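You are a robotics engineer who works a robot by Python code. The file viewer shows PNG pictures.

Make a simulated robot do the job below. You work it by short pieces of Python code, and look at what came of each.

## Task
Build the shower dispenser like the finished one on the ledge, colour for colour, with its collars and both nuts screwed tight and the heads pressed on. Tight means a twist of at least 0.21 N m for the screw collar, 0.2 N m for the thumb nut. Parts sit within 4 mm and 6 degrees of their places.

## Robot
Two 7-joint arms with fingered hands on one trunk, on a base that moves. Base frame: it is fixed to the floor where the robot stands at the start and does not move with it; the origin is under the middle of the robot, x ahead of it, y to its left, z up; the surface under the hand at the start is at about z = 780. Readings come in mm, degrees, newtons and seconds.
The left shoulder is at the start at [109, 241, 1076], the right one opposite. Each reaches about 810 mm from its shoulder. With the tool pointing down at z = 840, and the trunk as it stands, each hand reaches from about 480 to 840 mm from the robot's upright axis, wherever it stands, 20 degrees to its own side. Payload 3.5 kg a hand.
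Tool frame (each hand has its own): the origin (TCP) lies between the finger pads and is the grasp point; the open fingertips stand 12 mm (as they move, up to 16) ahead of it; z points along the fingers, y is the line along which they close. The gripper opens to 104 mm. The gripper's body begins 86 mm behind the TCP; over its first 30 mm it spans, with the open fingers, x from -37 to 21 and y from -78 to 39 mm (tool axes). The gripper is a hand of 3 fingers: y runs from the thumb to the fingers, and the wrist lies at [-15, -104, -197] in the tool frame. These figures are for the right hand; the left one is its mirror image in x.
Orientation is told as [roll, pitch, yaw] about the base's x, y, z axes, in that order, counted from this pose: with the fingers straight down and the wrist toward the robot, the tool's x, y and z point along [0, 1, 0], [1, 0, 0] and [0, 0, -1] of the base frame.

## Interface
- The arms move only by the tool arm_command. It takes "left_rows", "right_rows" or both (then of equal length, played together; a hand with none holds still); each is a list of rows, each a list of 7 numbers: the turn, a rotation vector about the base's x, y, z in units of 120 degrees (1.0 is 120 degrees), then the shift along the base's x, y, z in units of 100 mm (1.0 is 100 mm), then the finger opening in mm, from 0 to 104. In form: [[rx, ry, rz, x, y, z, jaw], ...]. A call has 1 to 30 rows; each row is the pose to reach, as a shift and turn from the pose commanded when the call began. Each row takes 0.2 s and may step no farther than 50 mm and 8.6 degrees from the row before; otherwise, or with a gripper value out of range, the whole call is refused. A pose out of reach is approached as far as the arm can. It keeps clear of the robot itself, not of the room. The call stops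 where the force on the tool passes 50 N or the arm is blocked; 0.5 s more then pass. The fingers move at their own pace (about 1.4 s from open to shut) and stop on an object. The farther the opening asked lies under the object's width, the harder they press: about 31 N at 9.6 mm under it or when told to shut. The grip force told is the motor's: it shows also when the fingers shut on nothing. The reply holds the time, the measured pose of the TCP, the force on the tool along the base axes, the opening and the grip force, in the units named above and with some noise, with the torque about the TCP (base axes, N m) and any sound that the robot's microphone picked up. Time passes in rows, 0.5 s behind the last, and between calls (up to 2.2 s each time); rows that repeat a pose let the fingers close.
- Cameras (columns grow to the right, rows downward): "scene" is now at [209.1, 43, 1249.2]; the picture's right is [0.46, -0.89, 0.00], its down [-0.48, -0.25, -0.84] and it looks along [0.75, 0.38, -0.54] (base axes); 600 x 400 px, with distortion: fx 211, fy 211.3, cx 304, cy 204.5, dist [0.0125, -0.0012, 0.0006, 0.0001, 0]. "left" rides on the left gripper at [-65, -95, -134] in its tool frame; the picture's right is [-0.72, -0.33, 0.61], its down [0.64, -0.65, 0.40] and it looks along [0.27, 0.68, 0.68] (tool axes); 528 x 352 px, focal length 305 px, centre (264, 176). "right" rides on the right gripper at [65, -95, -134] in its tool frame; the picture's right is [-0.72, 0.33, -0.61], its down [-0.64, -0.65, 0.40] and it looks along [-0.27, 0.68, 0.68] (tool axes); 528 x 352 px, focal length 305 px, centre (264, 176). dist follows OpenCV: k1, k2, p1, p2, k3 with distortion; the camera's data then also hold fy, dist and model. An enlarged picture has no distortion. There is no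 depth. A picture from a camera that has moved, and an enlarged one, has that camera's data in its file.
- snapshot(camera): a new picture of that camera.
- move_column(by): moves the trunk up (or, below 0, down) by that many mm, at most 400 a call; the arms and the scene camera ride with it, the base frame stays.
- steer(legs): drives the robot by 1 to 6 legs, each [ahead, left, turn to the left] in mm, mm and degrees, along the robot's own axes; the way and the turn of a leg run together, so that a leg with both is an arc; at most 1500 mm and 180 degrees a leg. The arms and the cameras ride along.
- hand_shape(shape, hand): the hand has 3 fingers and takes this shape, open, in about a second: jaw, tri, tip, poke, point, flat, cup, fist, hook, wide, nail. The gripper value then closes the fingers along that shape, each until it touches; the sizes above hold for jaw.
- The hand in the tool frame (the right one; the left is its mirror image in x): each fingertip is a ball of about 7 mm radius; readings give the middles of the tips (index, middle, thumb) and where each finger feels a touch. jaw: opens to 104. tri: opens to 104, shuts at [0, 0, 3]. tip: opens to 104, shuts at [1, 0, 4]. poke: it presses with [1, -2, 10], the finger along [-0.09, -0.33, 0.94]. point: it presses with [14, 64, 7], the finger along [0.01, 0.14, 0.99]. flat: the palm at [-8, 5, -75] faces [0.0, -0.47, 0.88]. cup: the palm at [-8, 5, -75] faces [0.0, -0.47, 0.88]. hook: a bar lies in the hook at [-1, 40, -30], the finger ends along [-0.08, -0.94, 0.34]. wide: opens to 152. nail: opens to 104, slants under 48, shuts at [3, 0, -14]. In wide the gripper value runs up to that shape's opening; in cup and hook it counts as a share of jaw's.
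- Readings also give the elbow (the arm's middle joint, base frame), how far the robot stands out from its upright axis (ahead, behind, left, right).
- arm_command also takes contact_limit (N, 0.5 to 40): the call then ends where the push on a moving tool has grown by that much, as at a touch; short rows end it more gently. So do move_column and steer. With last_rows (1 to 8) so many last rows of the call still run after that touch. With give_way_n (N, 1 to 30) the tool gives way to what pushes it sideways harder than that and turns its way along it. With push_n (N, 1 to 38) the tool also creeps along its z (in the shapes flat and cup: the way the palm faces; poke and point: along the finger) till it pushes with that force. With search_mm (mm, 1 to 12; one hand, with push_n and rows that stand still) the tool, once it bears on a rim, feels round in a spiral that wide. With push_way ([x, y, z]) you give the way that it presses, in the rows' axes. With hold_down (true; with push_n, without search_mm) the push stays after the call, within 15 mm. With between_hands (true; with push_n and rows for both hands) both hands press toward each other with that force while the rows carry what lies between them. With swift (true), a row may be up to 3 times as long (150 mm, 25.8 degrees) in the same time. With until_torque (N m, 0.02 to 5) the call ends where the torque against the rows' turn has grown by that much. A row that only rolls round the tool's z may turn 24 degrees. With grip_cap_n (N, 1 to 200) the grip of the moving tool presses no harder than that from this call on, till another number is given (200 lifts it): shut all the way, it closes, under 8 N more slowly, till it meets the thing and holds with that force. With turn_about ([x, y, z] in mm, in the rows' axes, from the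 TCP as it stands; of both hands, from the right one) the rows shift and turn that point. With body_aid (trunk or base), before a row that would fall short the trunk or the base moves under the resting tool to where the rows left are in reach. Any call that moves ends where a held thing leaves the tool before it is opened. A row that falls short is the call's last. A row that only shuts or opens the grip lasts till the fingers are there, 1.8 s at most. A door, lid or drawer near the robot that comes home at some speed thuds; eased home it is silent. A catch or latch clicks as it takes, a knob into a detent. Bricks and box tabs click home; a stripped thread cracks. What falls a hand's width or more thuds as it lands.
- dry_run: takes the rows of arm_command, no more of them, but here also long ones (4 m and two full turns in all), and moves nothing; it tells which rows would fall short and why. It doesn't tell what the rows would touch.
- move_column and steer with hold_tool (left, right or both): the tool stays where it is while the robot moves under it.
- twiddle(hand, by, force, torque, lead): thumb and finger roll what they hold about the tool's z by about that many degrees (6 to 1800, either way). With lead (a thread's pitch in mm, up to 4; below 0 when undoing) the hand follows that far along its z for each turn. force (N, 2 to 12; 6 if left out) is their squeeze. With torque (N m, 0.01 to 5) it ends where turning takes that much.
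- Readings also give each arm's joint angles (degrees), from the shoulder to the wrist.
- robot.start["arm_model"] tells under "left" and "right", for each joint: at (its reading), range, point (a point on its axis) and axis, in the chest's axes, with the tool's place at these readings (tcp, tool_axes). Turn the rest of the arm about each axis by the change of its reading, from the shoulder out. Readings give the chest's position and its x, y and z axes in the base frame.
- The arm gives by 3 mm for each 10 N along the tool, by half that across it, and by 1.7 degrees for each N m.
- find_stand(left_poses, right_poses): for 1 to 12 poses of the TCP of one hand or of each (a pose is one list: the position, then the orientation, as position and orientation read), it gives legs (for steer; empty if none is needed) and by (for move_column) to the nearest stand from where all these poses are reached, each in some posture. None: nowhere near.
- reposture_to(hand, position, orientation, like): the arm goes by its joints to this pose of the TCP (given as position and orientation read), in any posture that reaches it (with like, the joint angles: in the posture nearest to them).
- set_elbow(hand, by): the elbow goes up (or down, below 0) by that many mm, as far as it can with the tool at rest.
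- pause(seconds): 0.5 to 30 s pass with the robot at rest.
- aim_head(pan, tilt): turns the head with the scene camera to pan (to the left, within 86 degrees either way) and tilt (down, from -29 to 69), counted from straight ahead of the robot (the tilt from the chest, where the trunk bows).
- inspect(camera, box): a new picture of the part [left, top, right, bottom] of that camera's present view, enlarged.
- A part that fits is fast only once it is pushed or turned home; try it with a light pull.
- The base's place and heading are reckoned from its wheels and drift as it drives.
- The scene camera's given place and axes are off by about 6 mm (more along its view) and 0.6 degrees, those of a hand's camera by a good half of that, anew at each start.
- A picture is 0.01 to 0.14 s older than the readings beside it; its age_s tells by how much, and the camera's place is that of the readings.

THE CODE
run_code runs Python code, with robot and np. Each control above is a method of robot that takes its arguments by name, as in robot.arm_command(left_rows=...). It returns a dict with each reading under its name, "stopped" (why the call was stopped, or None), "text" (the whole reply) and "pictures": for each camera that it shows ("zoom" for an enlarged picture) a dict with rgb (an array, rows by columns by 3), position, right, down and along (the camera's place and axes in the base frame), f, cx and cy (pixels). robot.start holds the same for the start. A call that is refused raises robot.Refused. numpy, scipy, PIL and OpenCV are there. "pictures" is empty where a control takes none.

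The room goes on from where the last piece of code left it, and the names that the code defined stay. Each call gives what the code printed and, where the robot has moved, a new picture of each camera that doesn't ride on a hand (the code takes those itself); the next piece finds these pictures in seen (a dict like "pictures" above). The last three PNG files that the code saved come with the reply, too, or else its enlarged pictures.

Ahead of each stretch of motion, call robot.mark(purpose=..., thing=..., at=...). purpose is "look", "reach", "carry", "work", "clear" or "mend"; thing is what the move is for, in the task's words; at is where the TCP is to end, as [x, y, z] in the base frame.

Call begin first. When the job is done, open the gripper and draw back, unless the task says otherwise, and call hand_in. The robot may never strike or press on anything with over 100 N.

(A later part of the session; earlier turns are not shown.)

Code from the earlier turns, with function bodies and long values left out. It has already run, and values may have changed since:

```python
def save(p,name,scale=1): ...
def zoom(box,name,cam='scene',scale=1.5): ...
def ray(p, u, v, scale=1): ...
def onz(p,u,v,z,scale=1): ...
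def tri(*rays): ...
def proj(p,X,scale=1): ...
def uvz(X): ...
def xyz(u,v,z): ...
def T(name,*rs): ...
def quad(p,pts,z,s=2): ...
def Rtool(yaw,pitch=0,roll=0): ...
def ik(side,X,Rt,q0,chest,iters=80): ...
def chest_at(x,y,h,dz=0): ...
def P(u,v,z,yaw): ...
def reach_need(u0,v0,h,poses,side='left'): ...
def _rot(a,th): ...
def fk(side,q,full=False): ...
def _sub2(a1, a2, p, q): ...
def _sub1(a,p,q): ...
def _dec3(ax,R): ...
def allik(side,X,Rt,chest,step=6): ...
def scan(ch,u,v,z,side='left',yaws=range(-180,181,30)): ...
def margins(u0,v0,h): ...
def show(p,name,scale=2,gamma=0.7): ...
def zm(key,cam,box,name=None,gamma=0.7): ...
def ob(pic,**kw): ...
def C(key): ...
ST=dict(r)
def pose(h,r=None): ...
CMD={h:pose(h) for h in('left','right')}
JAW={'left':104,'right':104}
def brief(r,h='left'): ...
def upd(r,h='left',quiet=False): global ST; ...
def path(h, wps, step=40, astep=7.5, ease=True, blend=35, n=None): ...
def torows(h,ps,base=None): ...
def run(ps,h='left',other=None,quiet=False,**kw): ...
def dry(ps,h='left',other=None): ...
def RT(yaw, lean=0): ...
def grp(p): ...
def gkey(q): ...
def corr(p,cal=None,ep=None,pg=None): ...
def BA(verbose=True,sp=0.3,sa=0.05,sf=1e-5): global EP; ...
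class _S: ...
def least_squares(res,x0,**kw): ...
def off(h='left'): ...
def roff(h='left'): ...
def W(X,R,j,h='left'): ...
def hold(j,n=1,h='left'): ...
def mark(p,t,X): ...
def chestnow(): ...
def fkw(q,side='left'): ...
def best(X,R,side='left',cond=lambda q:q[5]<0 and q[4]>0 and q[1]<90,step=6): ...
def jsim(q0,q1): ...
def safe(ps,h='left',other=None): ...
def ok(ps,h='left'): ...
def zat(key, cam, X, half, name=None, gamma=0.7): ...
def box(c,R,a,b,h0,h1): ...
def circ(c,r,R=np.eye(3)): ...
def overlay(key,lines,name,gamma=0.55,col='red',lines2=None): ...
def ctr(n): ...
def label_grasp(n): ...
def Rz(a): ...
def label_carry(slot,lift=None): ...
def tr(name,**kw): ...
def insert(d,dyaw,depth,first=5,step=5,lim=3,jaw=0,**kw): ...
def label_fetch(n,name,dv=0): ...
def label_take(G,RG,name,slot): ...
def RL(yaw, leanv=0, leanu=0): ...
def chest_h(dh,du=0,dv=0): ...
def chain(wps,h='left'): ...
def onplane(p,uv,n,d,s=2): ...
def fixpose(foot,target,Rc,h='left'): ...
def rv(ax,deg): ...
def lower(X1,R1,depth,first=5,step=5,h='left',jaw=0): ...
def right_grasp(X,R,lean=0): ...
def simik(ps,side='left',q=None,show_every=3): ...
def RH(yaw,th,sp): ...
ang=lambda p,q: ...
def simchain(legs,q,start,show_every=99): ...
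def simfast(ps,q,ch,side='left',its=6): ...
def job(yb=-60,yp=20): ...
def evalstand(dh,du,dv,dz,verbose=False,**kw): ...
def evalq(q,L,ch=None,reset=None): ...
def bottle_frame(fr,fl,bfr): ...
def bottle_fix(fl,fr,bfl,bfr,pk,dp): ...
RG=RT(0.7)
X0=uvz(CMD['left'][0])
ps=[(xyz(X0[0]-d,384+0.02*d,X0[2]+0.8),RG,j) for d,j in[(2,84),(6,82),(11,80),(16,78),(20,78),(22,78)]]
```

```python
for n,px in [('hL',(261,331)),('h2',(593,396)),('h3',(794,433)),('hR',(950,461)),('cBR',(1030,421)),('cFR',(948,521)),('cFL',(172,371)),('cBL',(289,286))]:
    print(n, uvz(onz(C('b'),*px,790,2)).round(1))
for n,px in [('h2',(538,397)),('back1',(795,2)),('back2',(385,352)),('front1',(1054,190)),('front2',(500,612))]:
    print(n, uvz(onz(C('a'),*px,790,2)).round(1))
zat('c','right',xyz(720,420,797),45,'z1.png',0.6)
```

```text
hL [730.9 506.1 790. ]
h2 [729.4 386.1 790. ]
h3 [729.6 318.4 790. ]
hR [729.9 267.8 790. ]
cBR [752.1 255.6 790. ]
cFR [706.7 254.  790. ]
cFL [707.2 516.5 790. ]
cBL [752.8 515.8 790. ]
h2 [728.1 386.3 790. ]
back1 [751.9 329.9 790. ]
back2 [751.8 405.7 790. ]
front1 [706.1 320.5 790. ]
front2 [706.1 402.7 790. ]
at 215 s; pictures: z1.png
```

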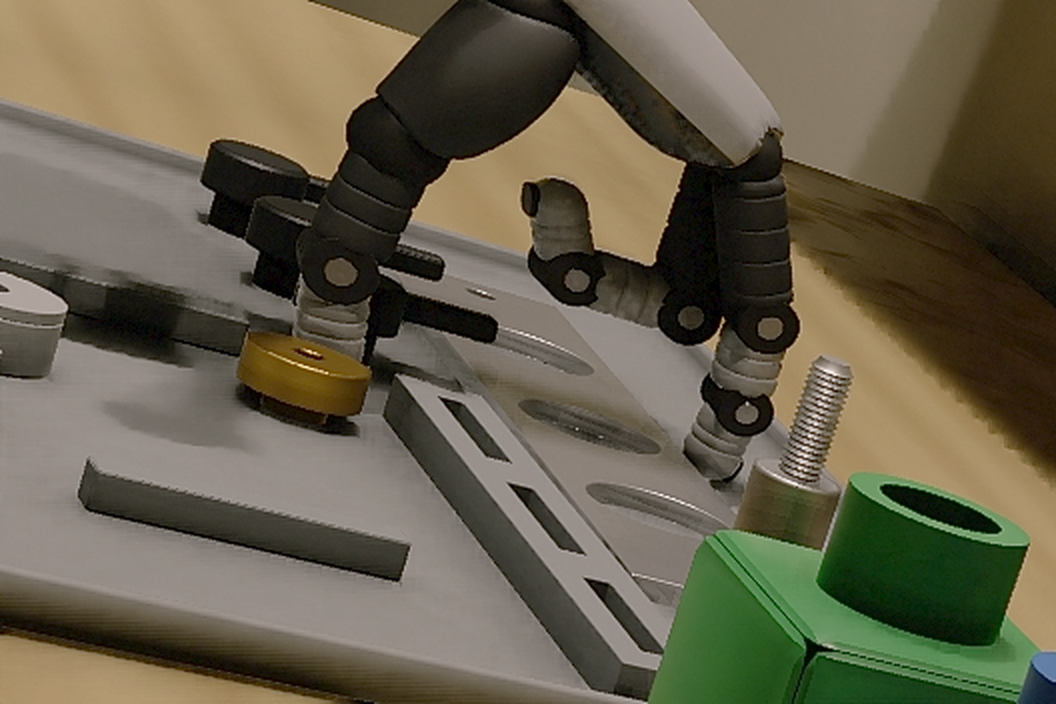

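```python
RG=RT(0)
mark('reach','top plate',xyz(729,385.8,782))
ps=[(xyz(716,385,797.5),RG,78),(xyz(723,385.4,797.5),RG,70),(xyz(728,385.8,797),RG,58),(xyz(729,385.8,794),RG,52),(xyz(729,385.8,790),RG,52)]
r=run(safe(ps))
print(ST['left_fingertips'])
ps=[(xyz(729,385.8,z),RG,52) for z in (787,784,782,780.5)]
r=run(safe(ps),contact_limit=3)
print(ST['left_fingertips'])
zat('c','right',xyz(729,385,792),50,'z1.png',0.6)
zat('b','scene',xyz(729,385,790),70,'z2.png',0.6)
zat('a','left',xyz(729,385,790),55,'z3.png',0.6)
```

```text
t 216.7 left uvz [728.5 386.9 788.3] rpy [0.2, -0.1, 16.4] F [-0.1  0.4 -0.3] M [-0.01  0.   -0.02] gap 54.3 grip 4.0 stop: None
    left joints allow a turn about the tool's z of: [30.0, 0.0]
[[-1.2, 30.3, -10.2], [9.5, -4.8, -47.4], [-0.1, -32.9, -10.1]]
t 218.3 left uvz [728.2 385.  782. ] rpy [0.2, -0.2, 16.4] F [-0.5 -0.8  1.8] M [ 0.01  0.02 -0.03] gap 52.2 grip 0.1 stop: stopped in row 4 (left hand): the force on the tool changed by as much as was asked; the commanded pose now lies on the row's line, as far along as the tool got
    left_touch: [[-3.0, 31.1, -2.0], -, [2.4, -30.4, -3.6]]
    left joints allow a turn about the tool's z of: [30.0, 0.0]
    stopped in row 4 (left hand): the force on the tool changed by as much as was asked; the commanded pose now lies on the row's line, as far along as the tool got
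[[-0.7, 32.9, -10.6], [8.2, -3.3, -47.0], [-0.4, -34.6, -11.8]]
at 220 s; pictures: scene, z1.png, z2.png, z3.png
```

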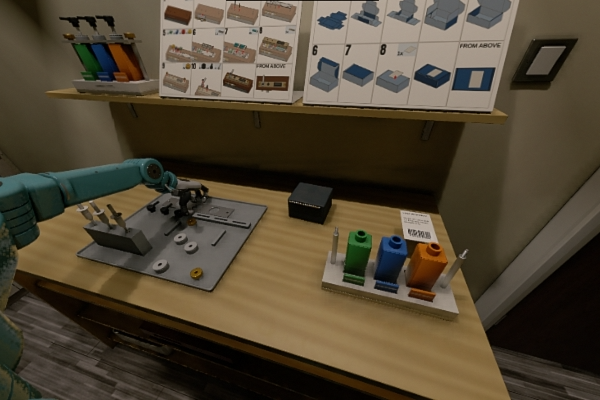

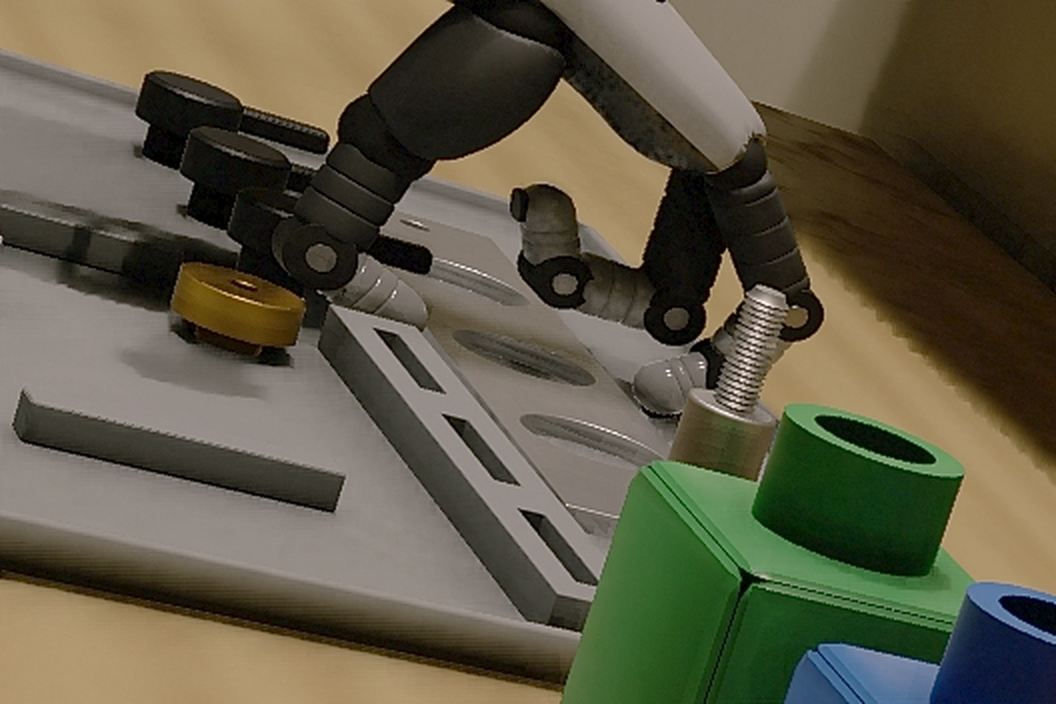

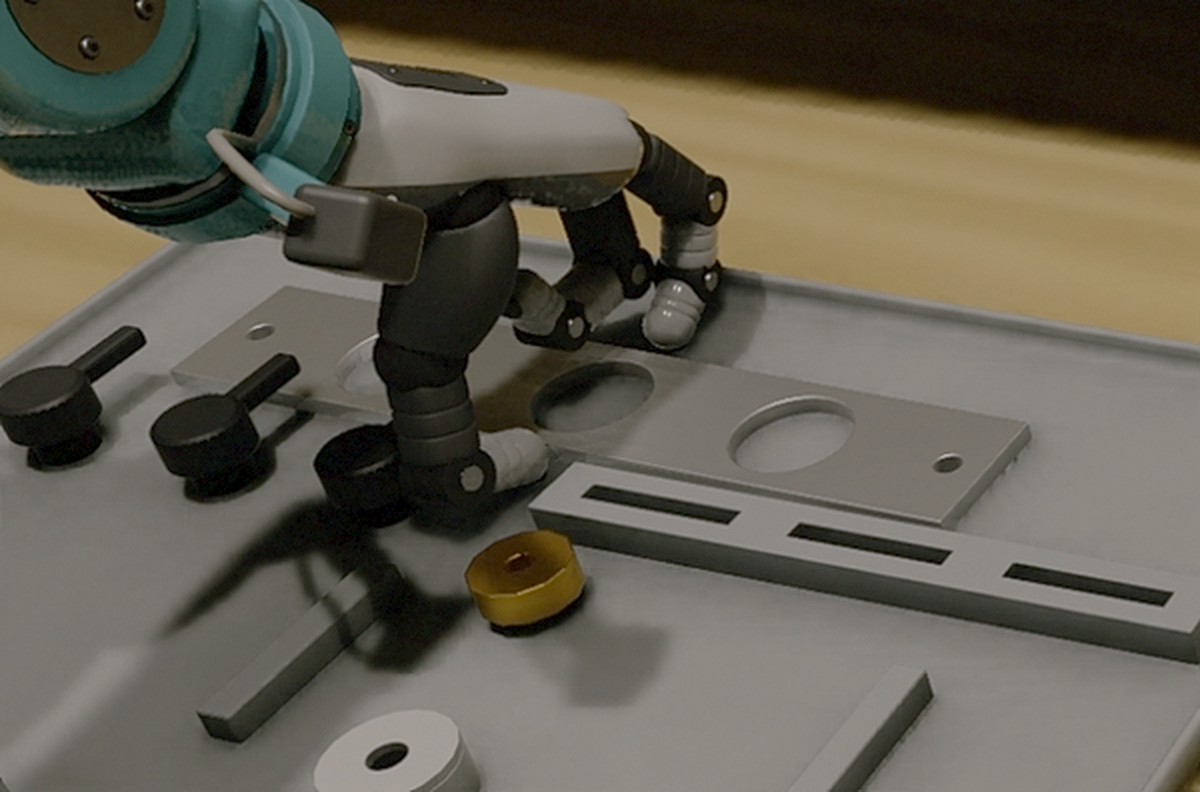

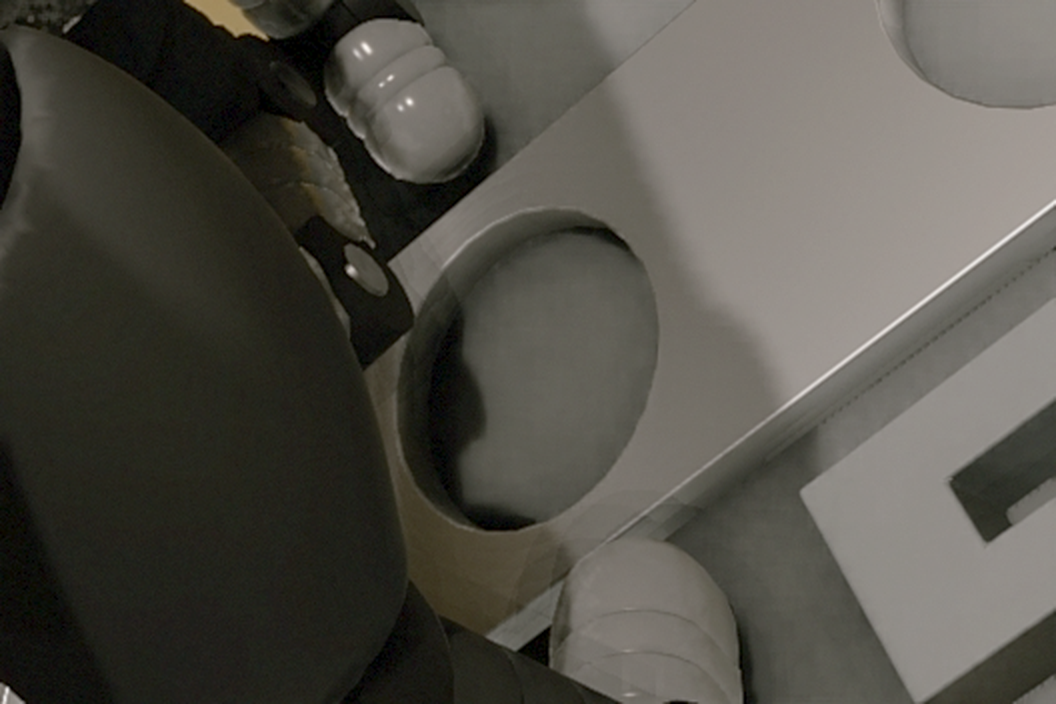

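```python
CMD['left']=(xyz(728.8,385.8,781.5),RG) if False else CMD['left']
mark('reach','top plate',xyz(728.5,385.5,781))
r=run(hold(0,6),push_n=3,grip_cap_n=12)
print(ST['left_fingertips'])
zat('c','right',xyz(729,385,792),45,'z1.png',0.6)
zat('b','scene',xyz(729,385,790),70,'z2.png',0.6)
zat('a','left',xyz(729,385,790),45,'z3.png',0.6)
```

```text
t 222.1 left uvz [728.5 385.2 781.2] rpy [0.3, -0.3, 16.4] F [0.6 0.2 4.7] M [-0.03 -0.   -0.01] gap 40.8 grip 11.8 stop: None
    left_mean force: [-1.01, -0.46, 3.25]
    left_touch: [[2.6, 23.3, -7.5], -, [1.5, -22.8, -8.1]]
    right_mean force: [-0.1, 0.06, -0.05]
    left joints allow a turn about the tool's z of: [30.0, 0.0]
[[-0.2, 27.0, -14.8], [9.2, -3.3, -56.8], [-1.0, -28.9, -14.9]]
at 224 s; pictures: scene, z1.png, z2.png, z3.png
```

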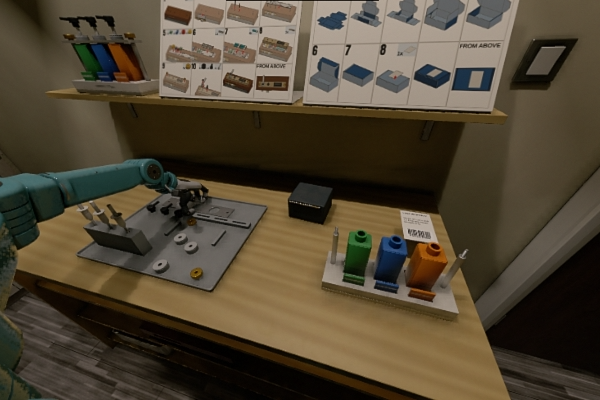

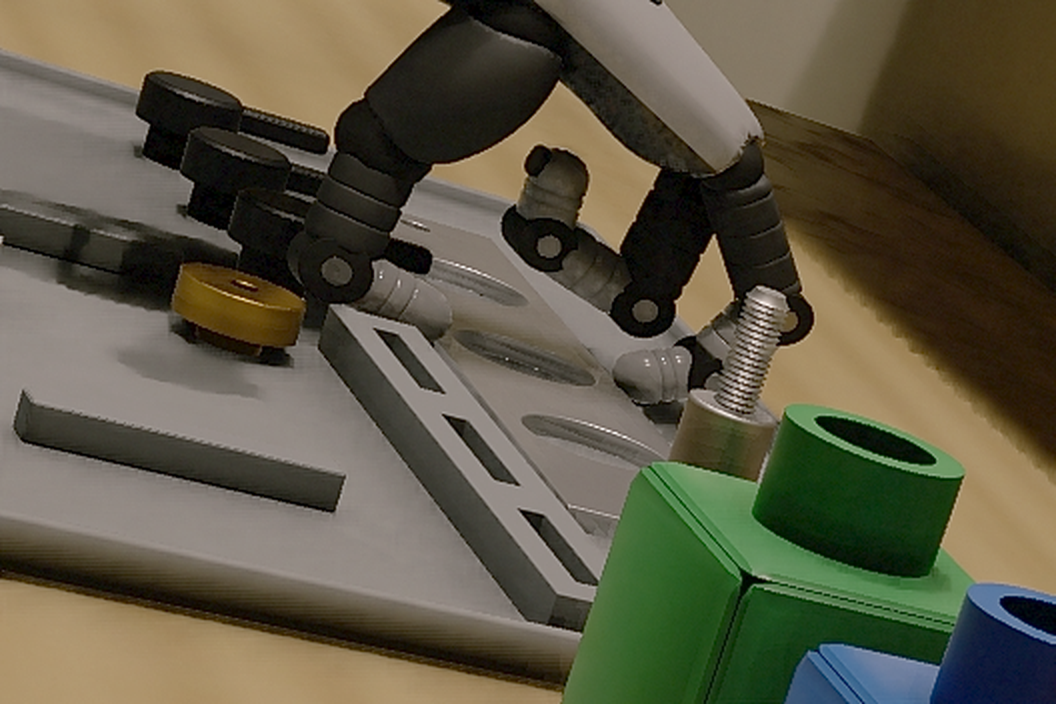

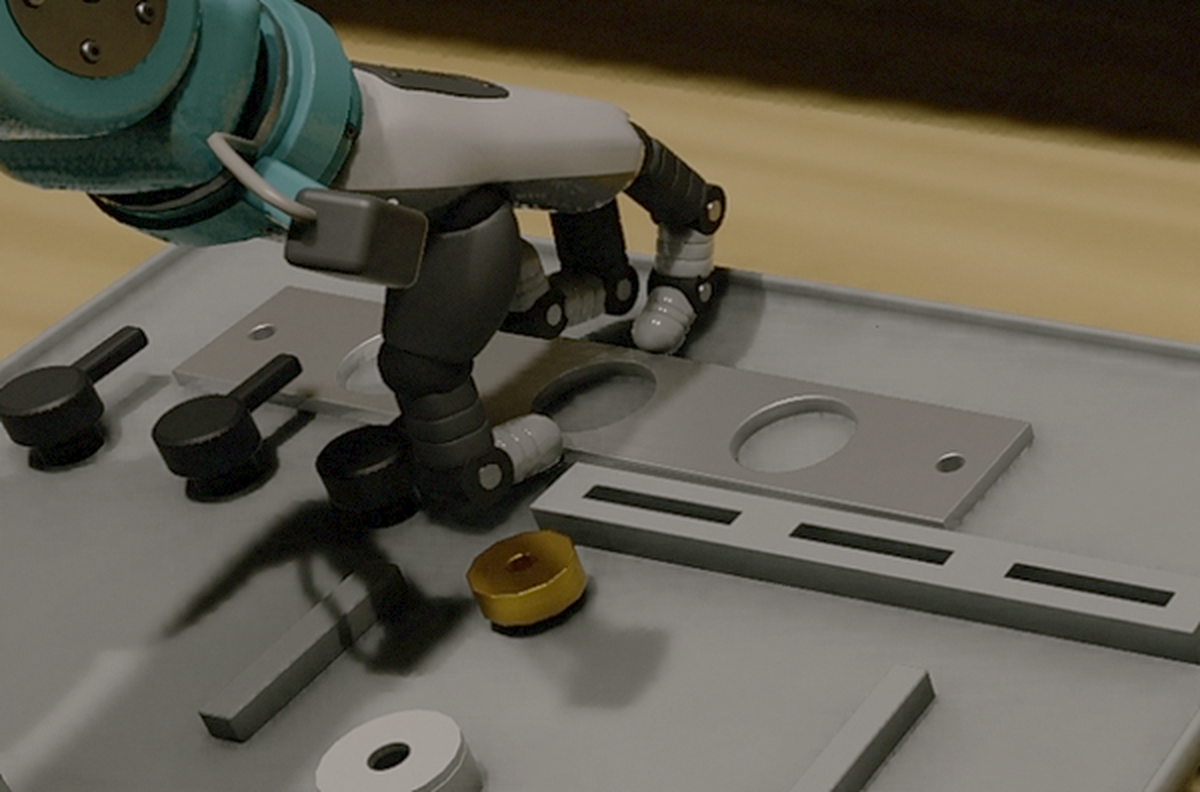

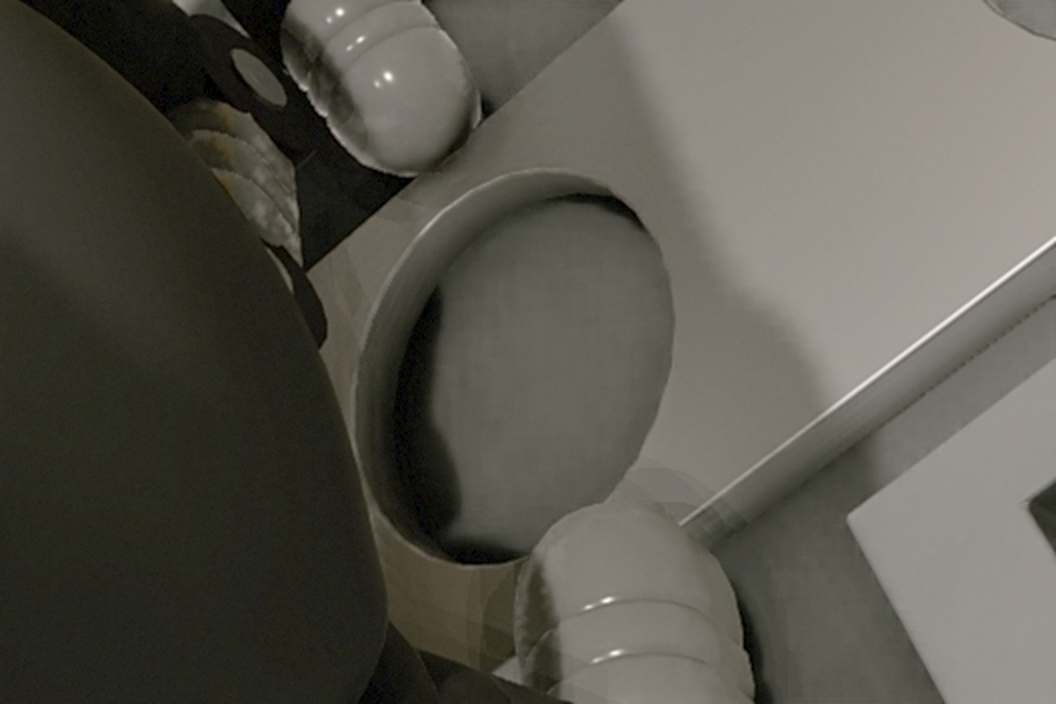

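```python
X=uvz(CMD['left'][0])
mark('mend','top plate',xyz(729.3,384.7,808))
ps=[(xyz(*X),RG,50),(xyz(729,385,X[2]+4),RG,50),(xyz(729.3,384.7,796),RG,50),(xyz(729.3,384.7,806),RG,50),(xyz(729.3,384.7,809),RG,50)]
r=run(safe(ps))
upd(robot.hand_shape(shape='jaw',hand='left')); JAW['left']=104
mark('reach','top plate',xyz(729.5,384.7,795))
ps=[(xyz(729.5,384.7,808),RG,70),(xyz(729.5,384.7,806),RG,58),(xyz(729.5,384.7,803),RG,56),(xyz(729.5,384.7,800),RG,56)]
r=run(safe(ps))
print(ST['left_fingertips'])
zat('c','right',xyz(729,385,792),45,'z1.png',0.6)
zat('b','scene',xyz(729,385,790),110,'z2.png',0.6)
zat('a','left',xyz(729,385,790),50,'z3.png',0.6)
```

```text
t 225.3 left uvz [730.4 384.  806.7] rpy [-0.4, 0.1, 16.4] F [-0.1 -0.5 -0.7] M [-0.02 -0.   -0.02] gap 50.0 grip 0.1 stop: None
    left joints allow a turn about the tool's z of: [30.0, -110.0]
t 226.3 left uvz [730.4 384.1 806.6] rpy [-0.4, 0.1, 16.4] F [ 0.8  0.1 -0.9] M [0.02 0.   0.02] gap 95.9 grip 0.1 stop: None
t 227.6 left uvz [731.  385.1 796.9] rpy [-0.3, 0.2, 16.4] F [ 0.1 -0.6 -0.2] M [ 0.05 -0.03  0.03] gap 57.8 grip 0.0 stop: None
    left joints allow a turn about the tool's z of: [30.0, -110.0]
[[-6.6, 35.4, 3.7], [11.0, 36.3, 4.3], [0.4, -36.6, 3.8]]
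at 229 s; pictures: scene, z1.png, z2.png, z3.png
```

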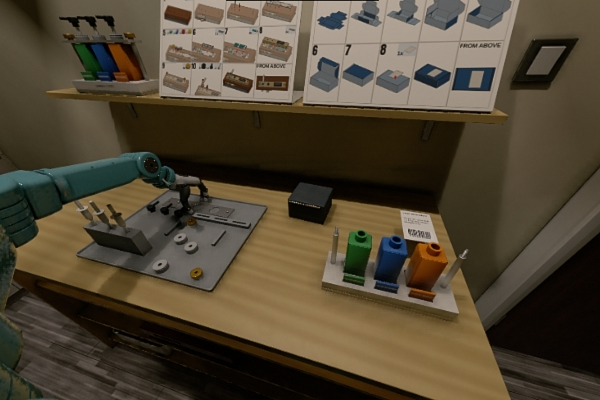

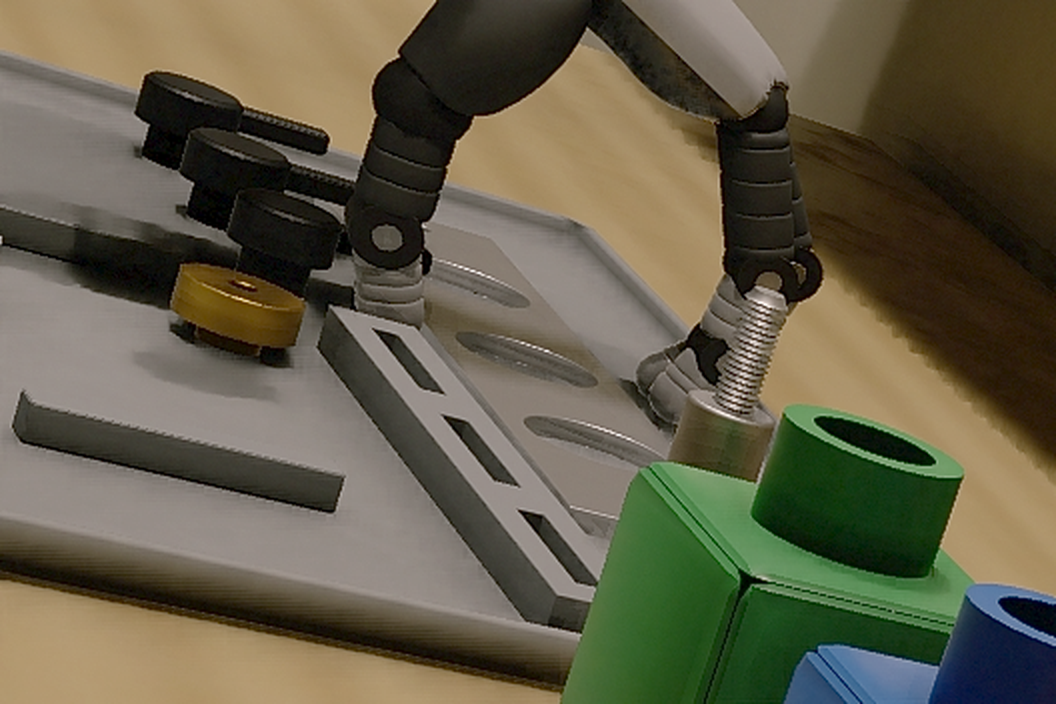

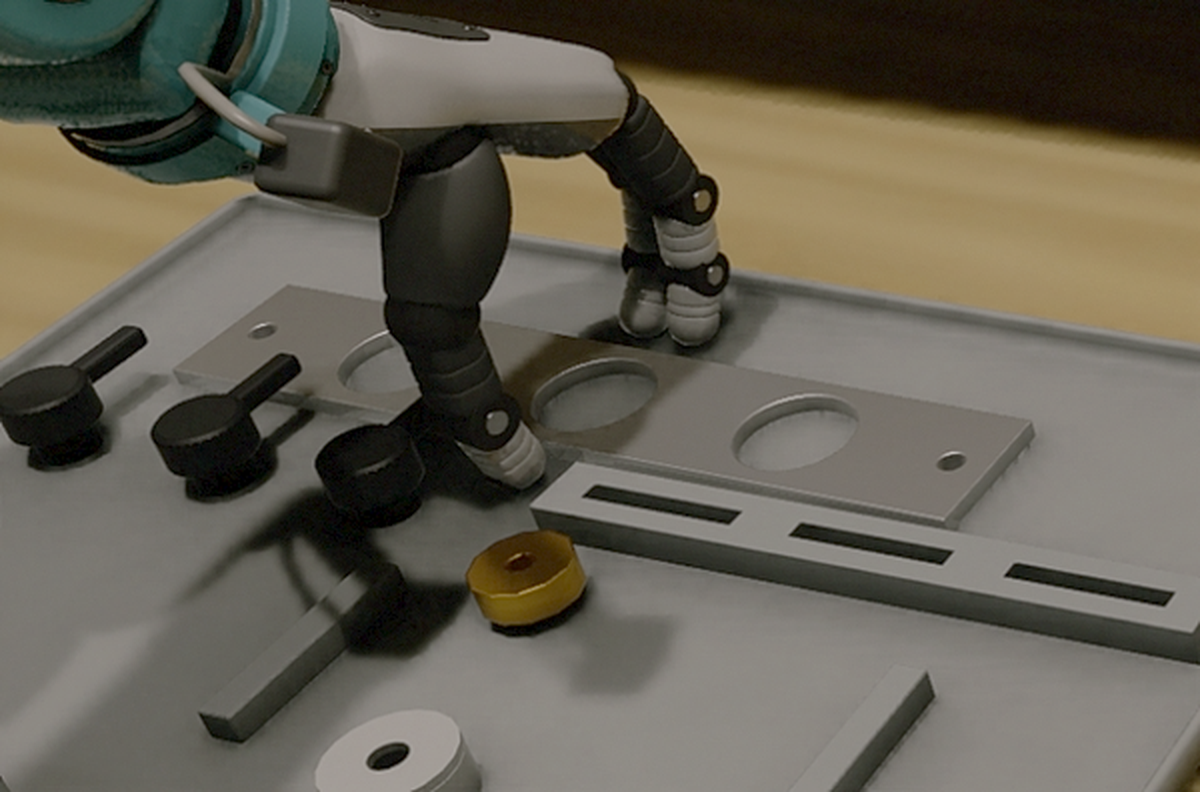

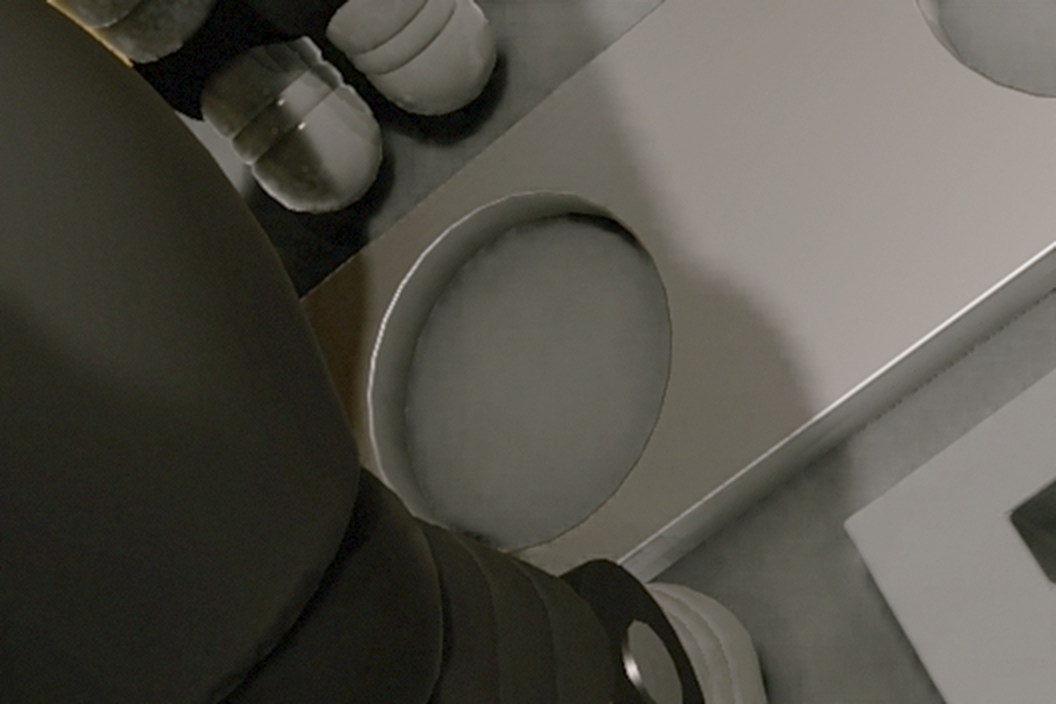

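```python
r=run(hold(56,3),push_n=4)
print(ST['left_fingertips'])
r=run(hold(0,6),push_n=4,grip_cap_n=14)
print(ST['left_fingertips'])
zat('c','right',xyz(729,385,792),45,'z1.png',0.6)
zat('a','left',xyz(729,385,790),50,'z3.png',0.6)
```

```text
t 232.3 left uvz [731.2 385.1 796.4] rpy [-0.4, 0.0, 16.4] F [-0.8  0.4  4.3] M [-0.02  0.04 -0.01] gap 56.5 grip 0.1 stop: None
    left_mean force: [-0.27, 0.21, 3.6]
    left_touch: [[-9.7, 36.8, 11.9], [10.1, 33.7, 12.1], [-4.7, -40.8, 12.1]]
    right_mean force: [-0.07, 0.0, -0.23]
    left joints allow a turn about the tool's z of: [30.0, -110.0]
[[-6.6, 35.4, 3.7], [11.1, 34.5, 4.1], [0.4, -36.6, 3.8]]
t 233.8 left uvz [731.  385.2 796.5] rpy [-0.4, 0.1, 16.4] F [ 0.6 -0.1  3.6] M [-0.02  0.04  0.  ] gap 41.3 grip 4.8 stop: None
    left_mean force: [0.22, 0.25, 4.14]
    left_touch: [[-6.1, 23.3, 6.9], [10.9, 21.2, 6.7], [-0.4, -27.0, 6.4]]
    right_mean force: [0.16, 0.09, -0.09]
    left joints allow a turn about the tool's z of: [30.0, -110.0]
[[-5.3, 25.5, 4.0], [10.8, 27.4, 3.6], [0.3, -30.4, 3.0]]
at 235 s; pictures: scene, z1.png, z3.png
```

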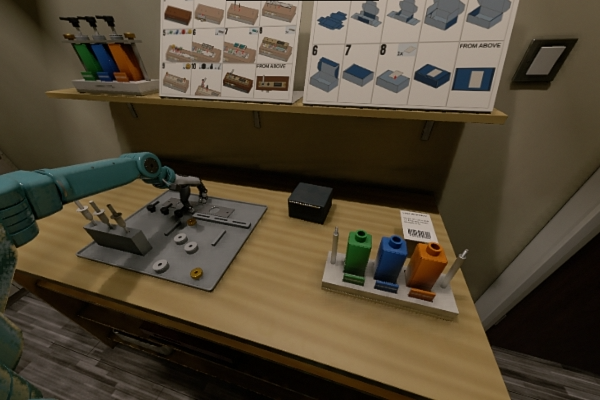

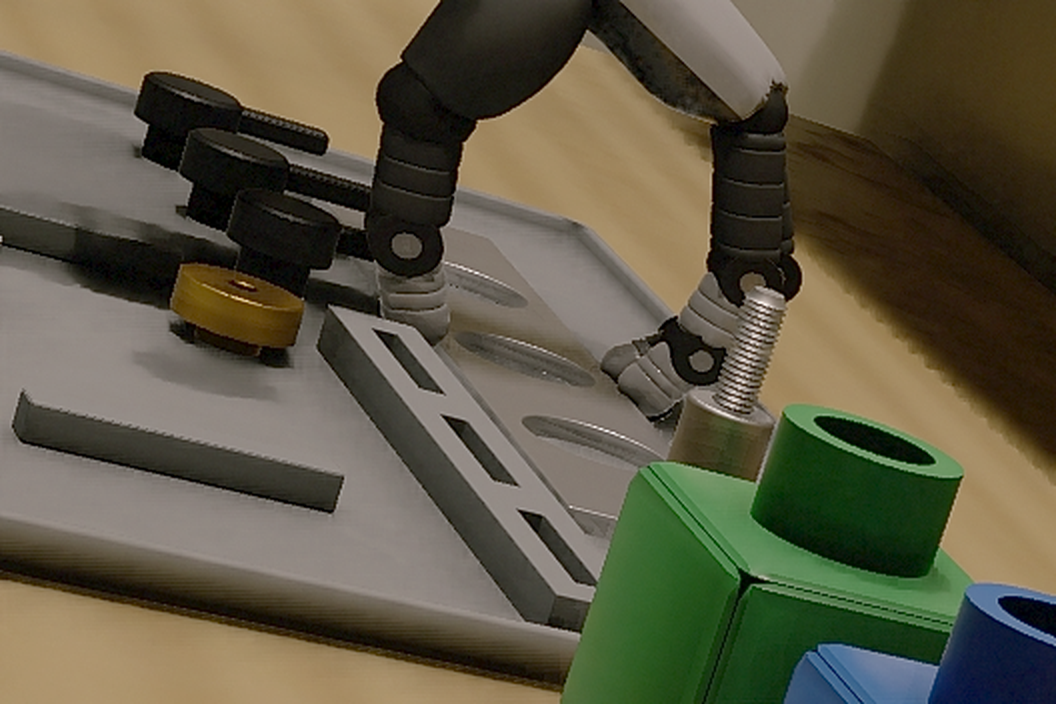

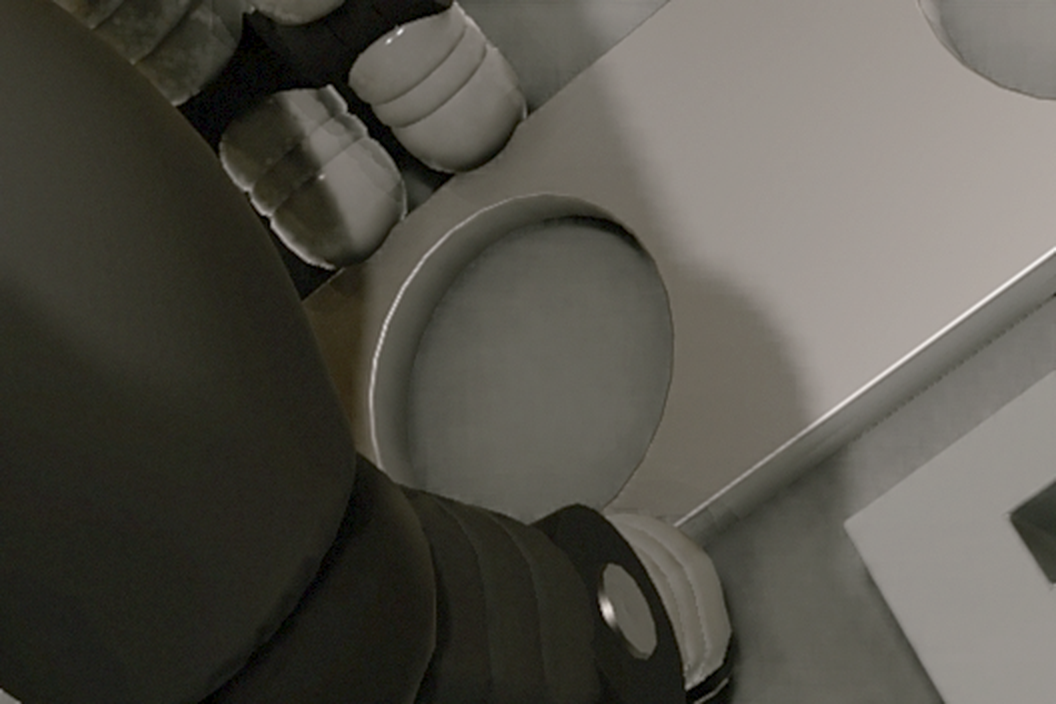

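```python
X=uvz(CMD['left'][0]); print(X)
R1=CMD['left'][1]
mark('carry','top plate',xyz(X[0],X[1],X[2]+4))
ps=[(xyz(X[0],X[1],X[2]+d),R1,0) for d in (1.5,3,4.5,4.5,4.5)]
r=run(safe(ps))
print(ST['left_fingertips'])
zat('b','scene',xyz(729,385,790),120,'z2.png',0.6)
zat('a','left',xyz(729,385,790),50,'z3.png',0.6)
upd(robot.pause(seconds=1.0)); print(ST['left_fingertips'])
```

```text
[731.   385.22 796.5 ]
t 236.1 left uvz [731.2 384.  801.5] rpy [-0.6, -0.1, 16.4] F [ 0.2 -0.4  3.4] M [-0.03 -0.14  0.  ] gap 32.2 grip 9.1 stop: None
    left_mean force: [0.07, 0.16, 3.69]
    left_touch: [[-8.2, 19.7, 11.4], [12.9, 20.7, 11.1], [3.6, -25.3, 11.5]]
    right_mean force: [0.22, 0.28, 0.38]
    left joints allow a turn about the tool's z of: [30.0, -110.0]
[[-5.9, 20.5, 4.1], [10.3, 23.0, 3.9], [0.8, -24.1, 2.9]]
t 238.4 left uvz [731.1 384.1 801.5] rpy [-0.5, -0.2, 16.5] F [0.2 0.8 5. ] M [-0.01 -0.1   0.07] gap 31.8 grip 13.9 stop: None
    left_mean force: [0.15, 0.05, 4.67]
    left_touch: [[-8.4, 20.8, 11.2], [14.5, 20.8, 11.6], [4.6, -25.2, 10.9]]
    right_mean force: [-0.2, -0.27, -0.18]
[[-5.9, 20.5, 4.1], [10.3, 23.0, 3.9], [0.8, -24.1, 2.9]]
at 238 s; pictures: scene, z2.png, z3.png
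```

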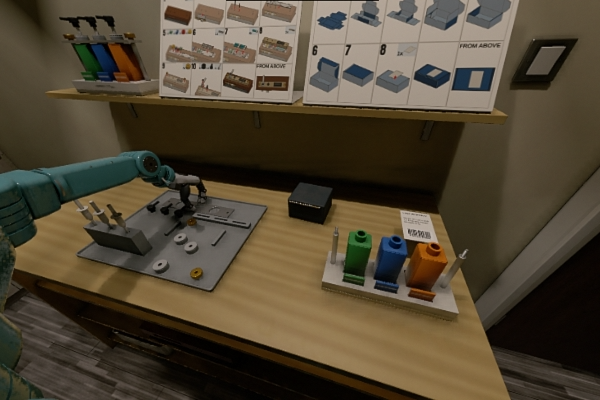

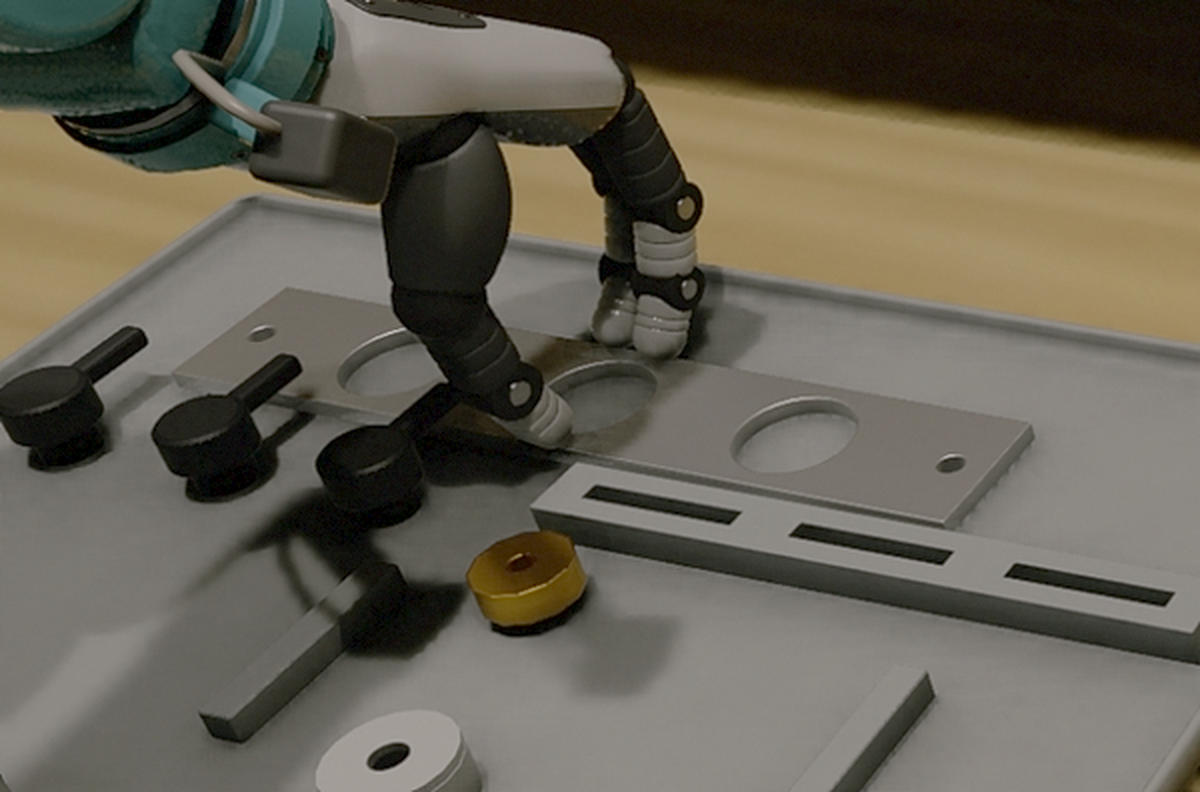

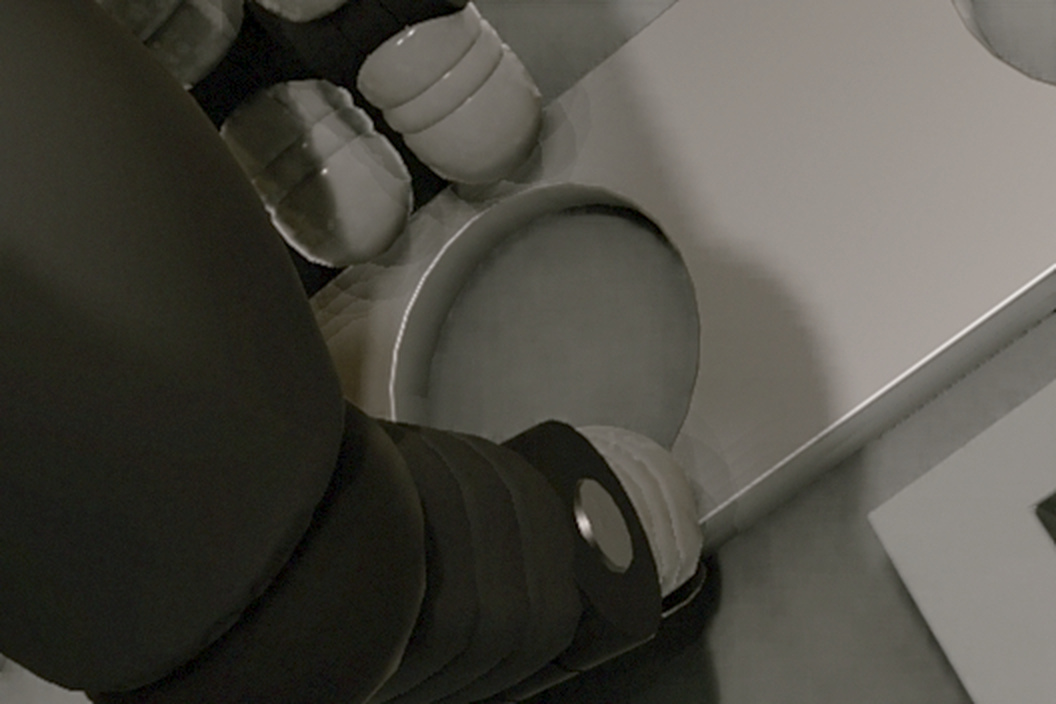

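```python
mark('mend','top plate',xyz(729.5,385.7,808))
ps=[(xyz(730.5,384.5,802),RG,44),(xyz(729.5,385.5,807),RG,50),(xyz(729.3,385.7,810),RG,50)]
r=run(safe(ps))
upd(robot.hand_shape(shape='nail',hand='left')); JAW['left']=104
mark('reach','top plate',xyz(729.3,385.7,780))
ps=[(xyz(729.3,385.7,809),RG,70),(xyz(729.3,385.7,807),RG,56),(xyz(729.3,385.7,803),RG,48),(xyz(729.3,385.7,797),RG,48),(xyz(729.3,385.7,792),RG,48),(xyz(729.3,385.7,790),RG,48)]
r=run(safe(ps))
print(ST['left_fingertips'])
zat('b','scene',xyz(729,385,790),120,'z2.png',0.6)
zat('a','left',xyz(729,385,790),50,'z3.png',0.6)
```

```text
t 239.5 left uvz [728.8 386.9 807.7] rpy [0.1, 0.0, 16.0] F [-0.2 -0.5 -0.1] M [ 0.01  0.02 -0.02] gap 49.8 grip 0.0 stop: None
    left joints allow a turn about the tool's z of: [30.0, -110.0]
t 240.4 left uvz [728.8 387.1 807.8] rpy [0.1, 0.0, 16.0] F [-0.6  0.1  0.7] M [-0.03 -0.01 -0.05] gap 101.1 grip 0.1 stop: None
t 242.2 left uvz [728.4 386.1 788. ] rpy [0.3, 0.0, 16.0] F [-0.7  0.1 -0.3] M [0.01 0.03 0.02] gap 50.3 grip 0.0 stop: None
    left joints allow a turn about the tool's z of: [30.0, -110.0]
[[-0.4, 30.6, -12.7], [9.5, -3.4, -48.0], [0.4, -30.8, -11.8]]
at 243 s; pictures: scene, z2.png, z3.png
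```

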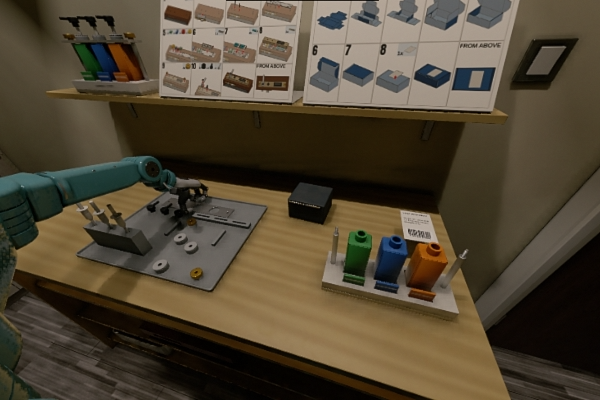

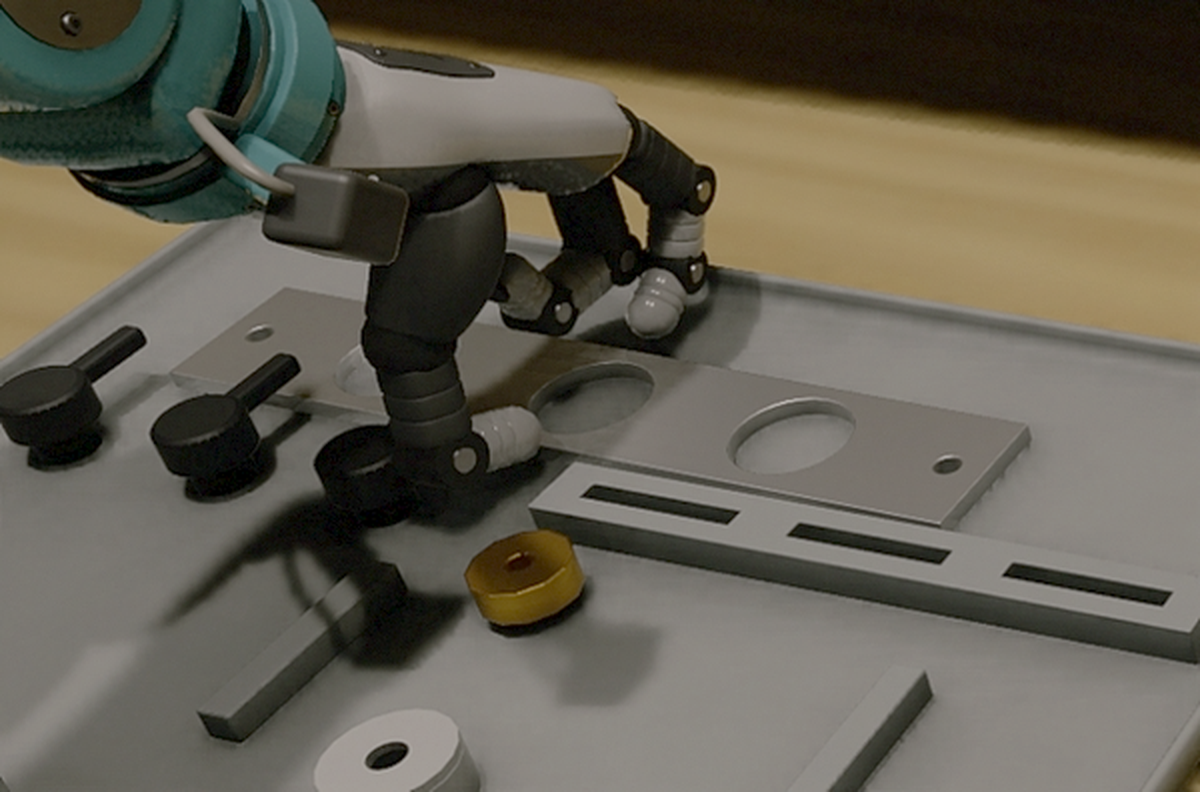

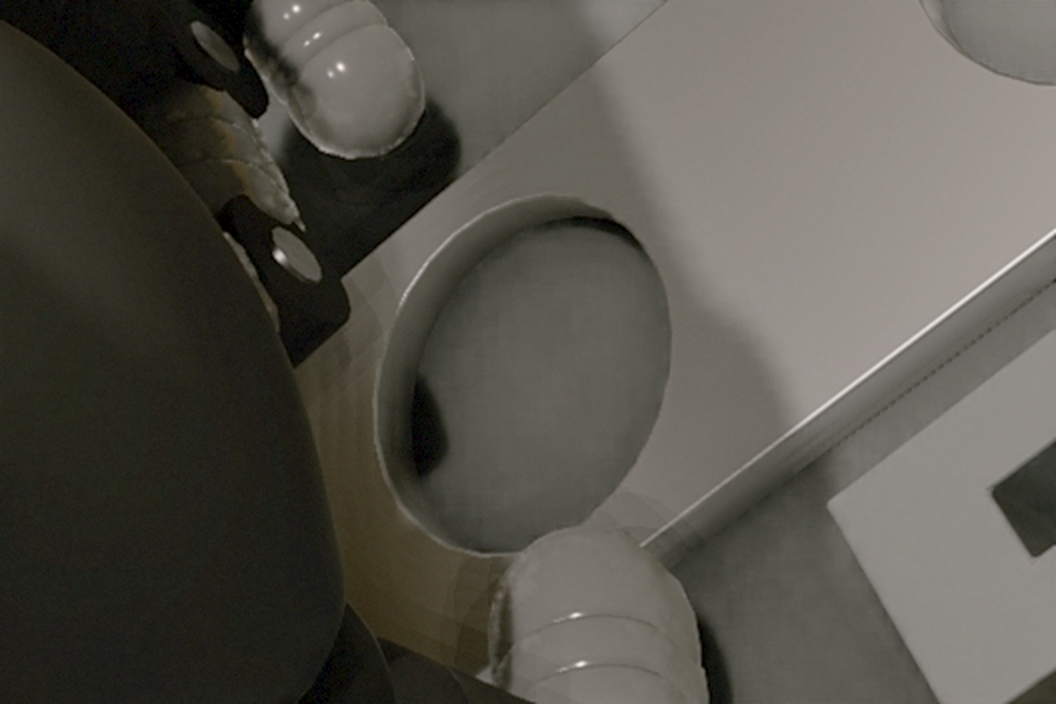

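```python
ps=[(xyz(729.3,385.5,z),RG,48) for z in (786,783,781,779)]
r=run(safe(ps),contact_limit=3)
print(ST['left_fingertips'])
r=run(hold(48,3),push_n=7)
print(ST['left_fingertips'])
r=run(hold(0,6),push_n=7,grip_cap_n=12)
print(ST['left_fingertips'])
zat('c','right',xyz(729,385,792),45,'z1.png',0.6)
zat('b','scene',xyz(729,385,790),120,'z2.png',0.6)
zat('a','left',xyz(729,385,790),50,'z3.png',0.6)
```

```text
t 246.7 left uvz [729.  385.1 778.5] rpy [0.2, 0.1, 16.0] F [0.4 1.2 0.2] M [-0.02  0.05 -0.04] gap 48.4 grip 0.0 stop: stopped in row 4 (left hand): the force on the tool changed by as much as was asked; the commanded pose now lies on the row's line, as far along as the tool got
    left joints allow a turn about the tool's z of: [30.0, 0.0]
    stopped in row 4 (left hand): the force on the tool changed by as much as was asked; the commanded pose now lies on the row's line, as far along as the tool got
[[-0.9, 31.2, -13.9], [8.7, -3.7, -47.1], [-0.7, -30.4, -14.8]]
t 247.5 left uvz [729.2 385.  778.2] rpy [0.1, 0.0, 16.1] F [-0.3  0.2  7.1] M [-0.    0.17  0.01] gap 48.0 grip 0.0 stop: None
    left_mean force: [-0.08, -0.17, 5.23]
    left_touch: [[-4.8, 28.4, -6.8], -, [2.7, -26.5, -6.6]]
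    right_mean force: [-0.3, -0.02, -0.03]
    left joints allow a turn about the tool's z of: [30.0, 0.0]
[[-0.9, 31.2, -13.9], [8.7, -3.7, -47.1], [-1.1, -32.3, -13.3]]
t 249.2 left uvz [729.6 385.6 777.9] rpy [0.2, -0.4, 16.0] F [-2.1  0.5  6.8] M [-0.03 -0.01  0.  ] gap 41.7 grip 13.1 stop: None
    left_mean force: [-0.44, -0.13, 6.19]
    left_touch: [[0.2, 22.9, -9.8], -, [0.9, -23.5, -9.2]]
    right_mean force: [0.2, 0.24, -0.23]
    left joints allow a turn about the tool's z of: [30.0, 0.0]
[[-0.7, 27.9, -13.5], [8.5, -3.6, -56.4], [-0.5, -27.5, -15.3]]
at 251 s; pictures: scene, z1.png, z2.png, z3.png
```

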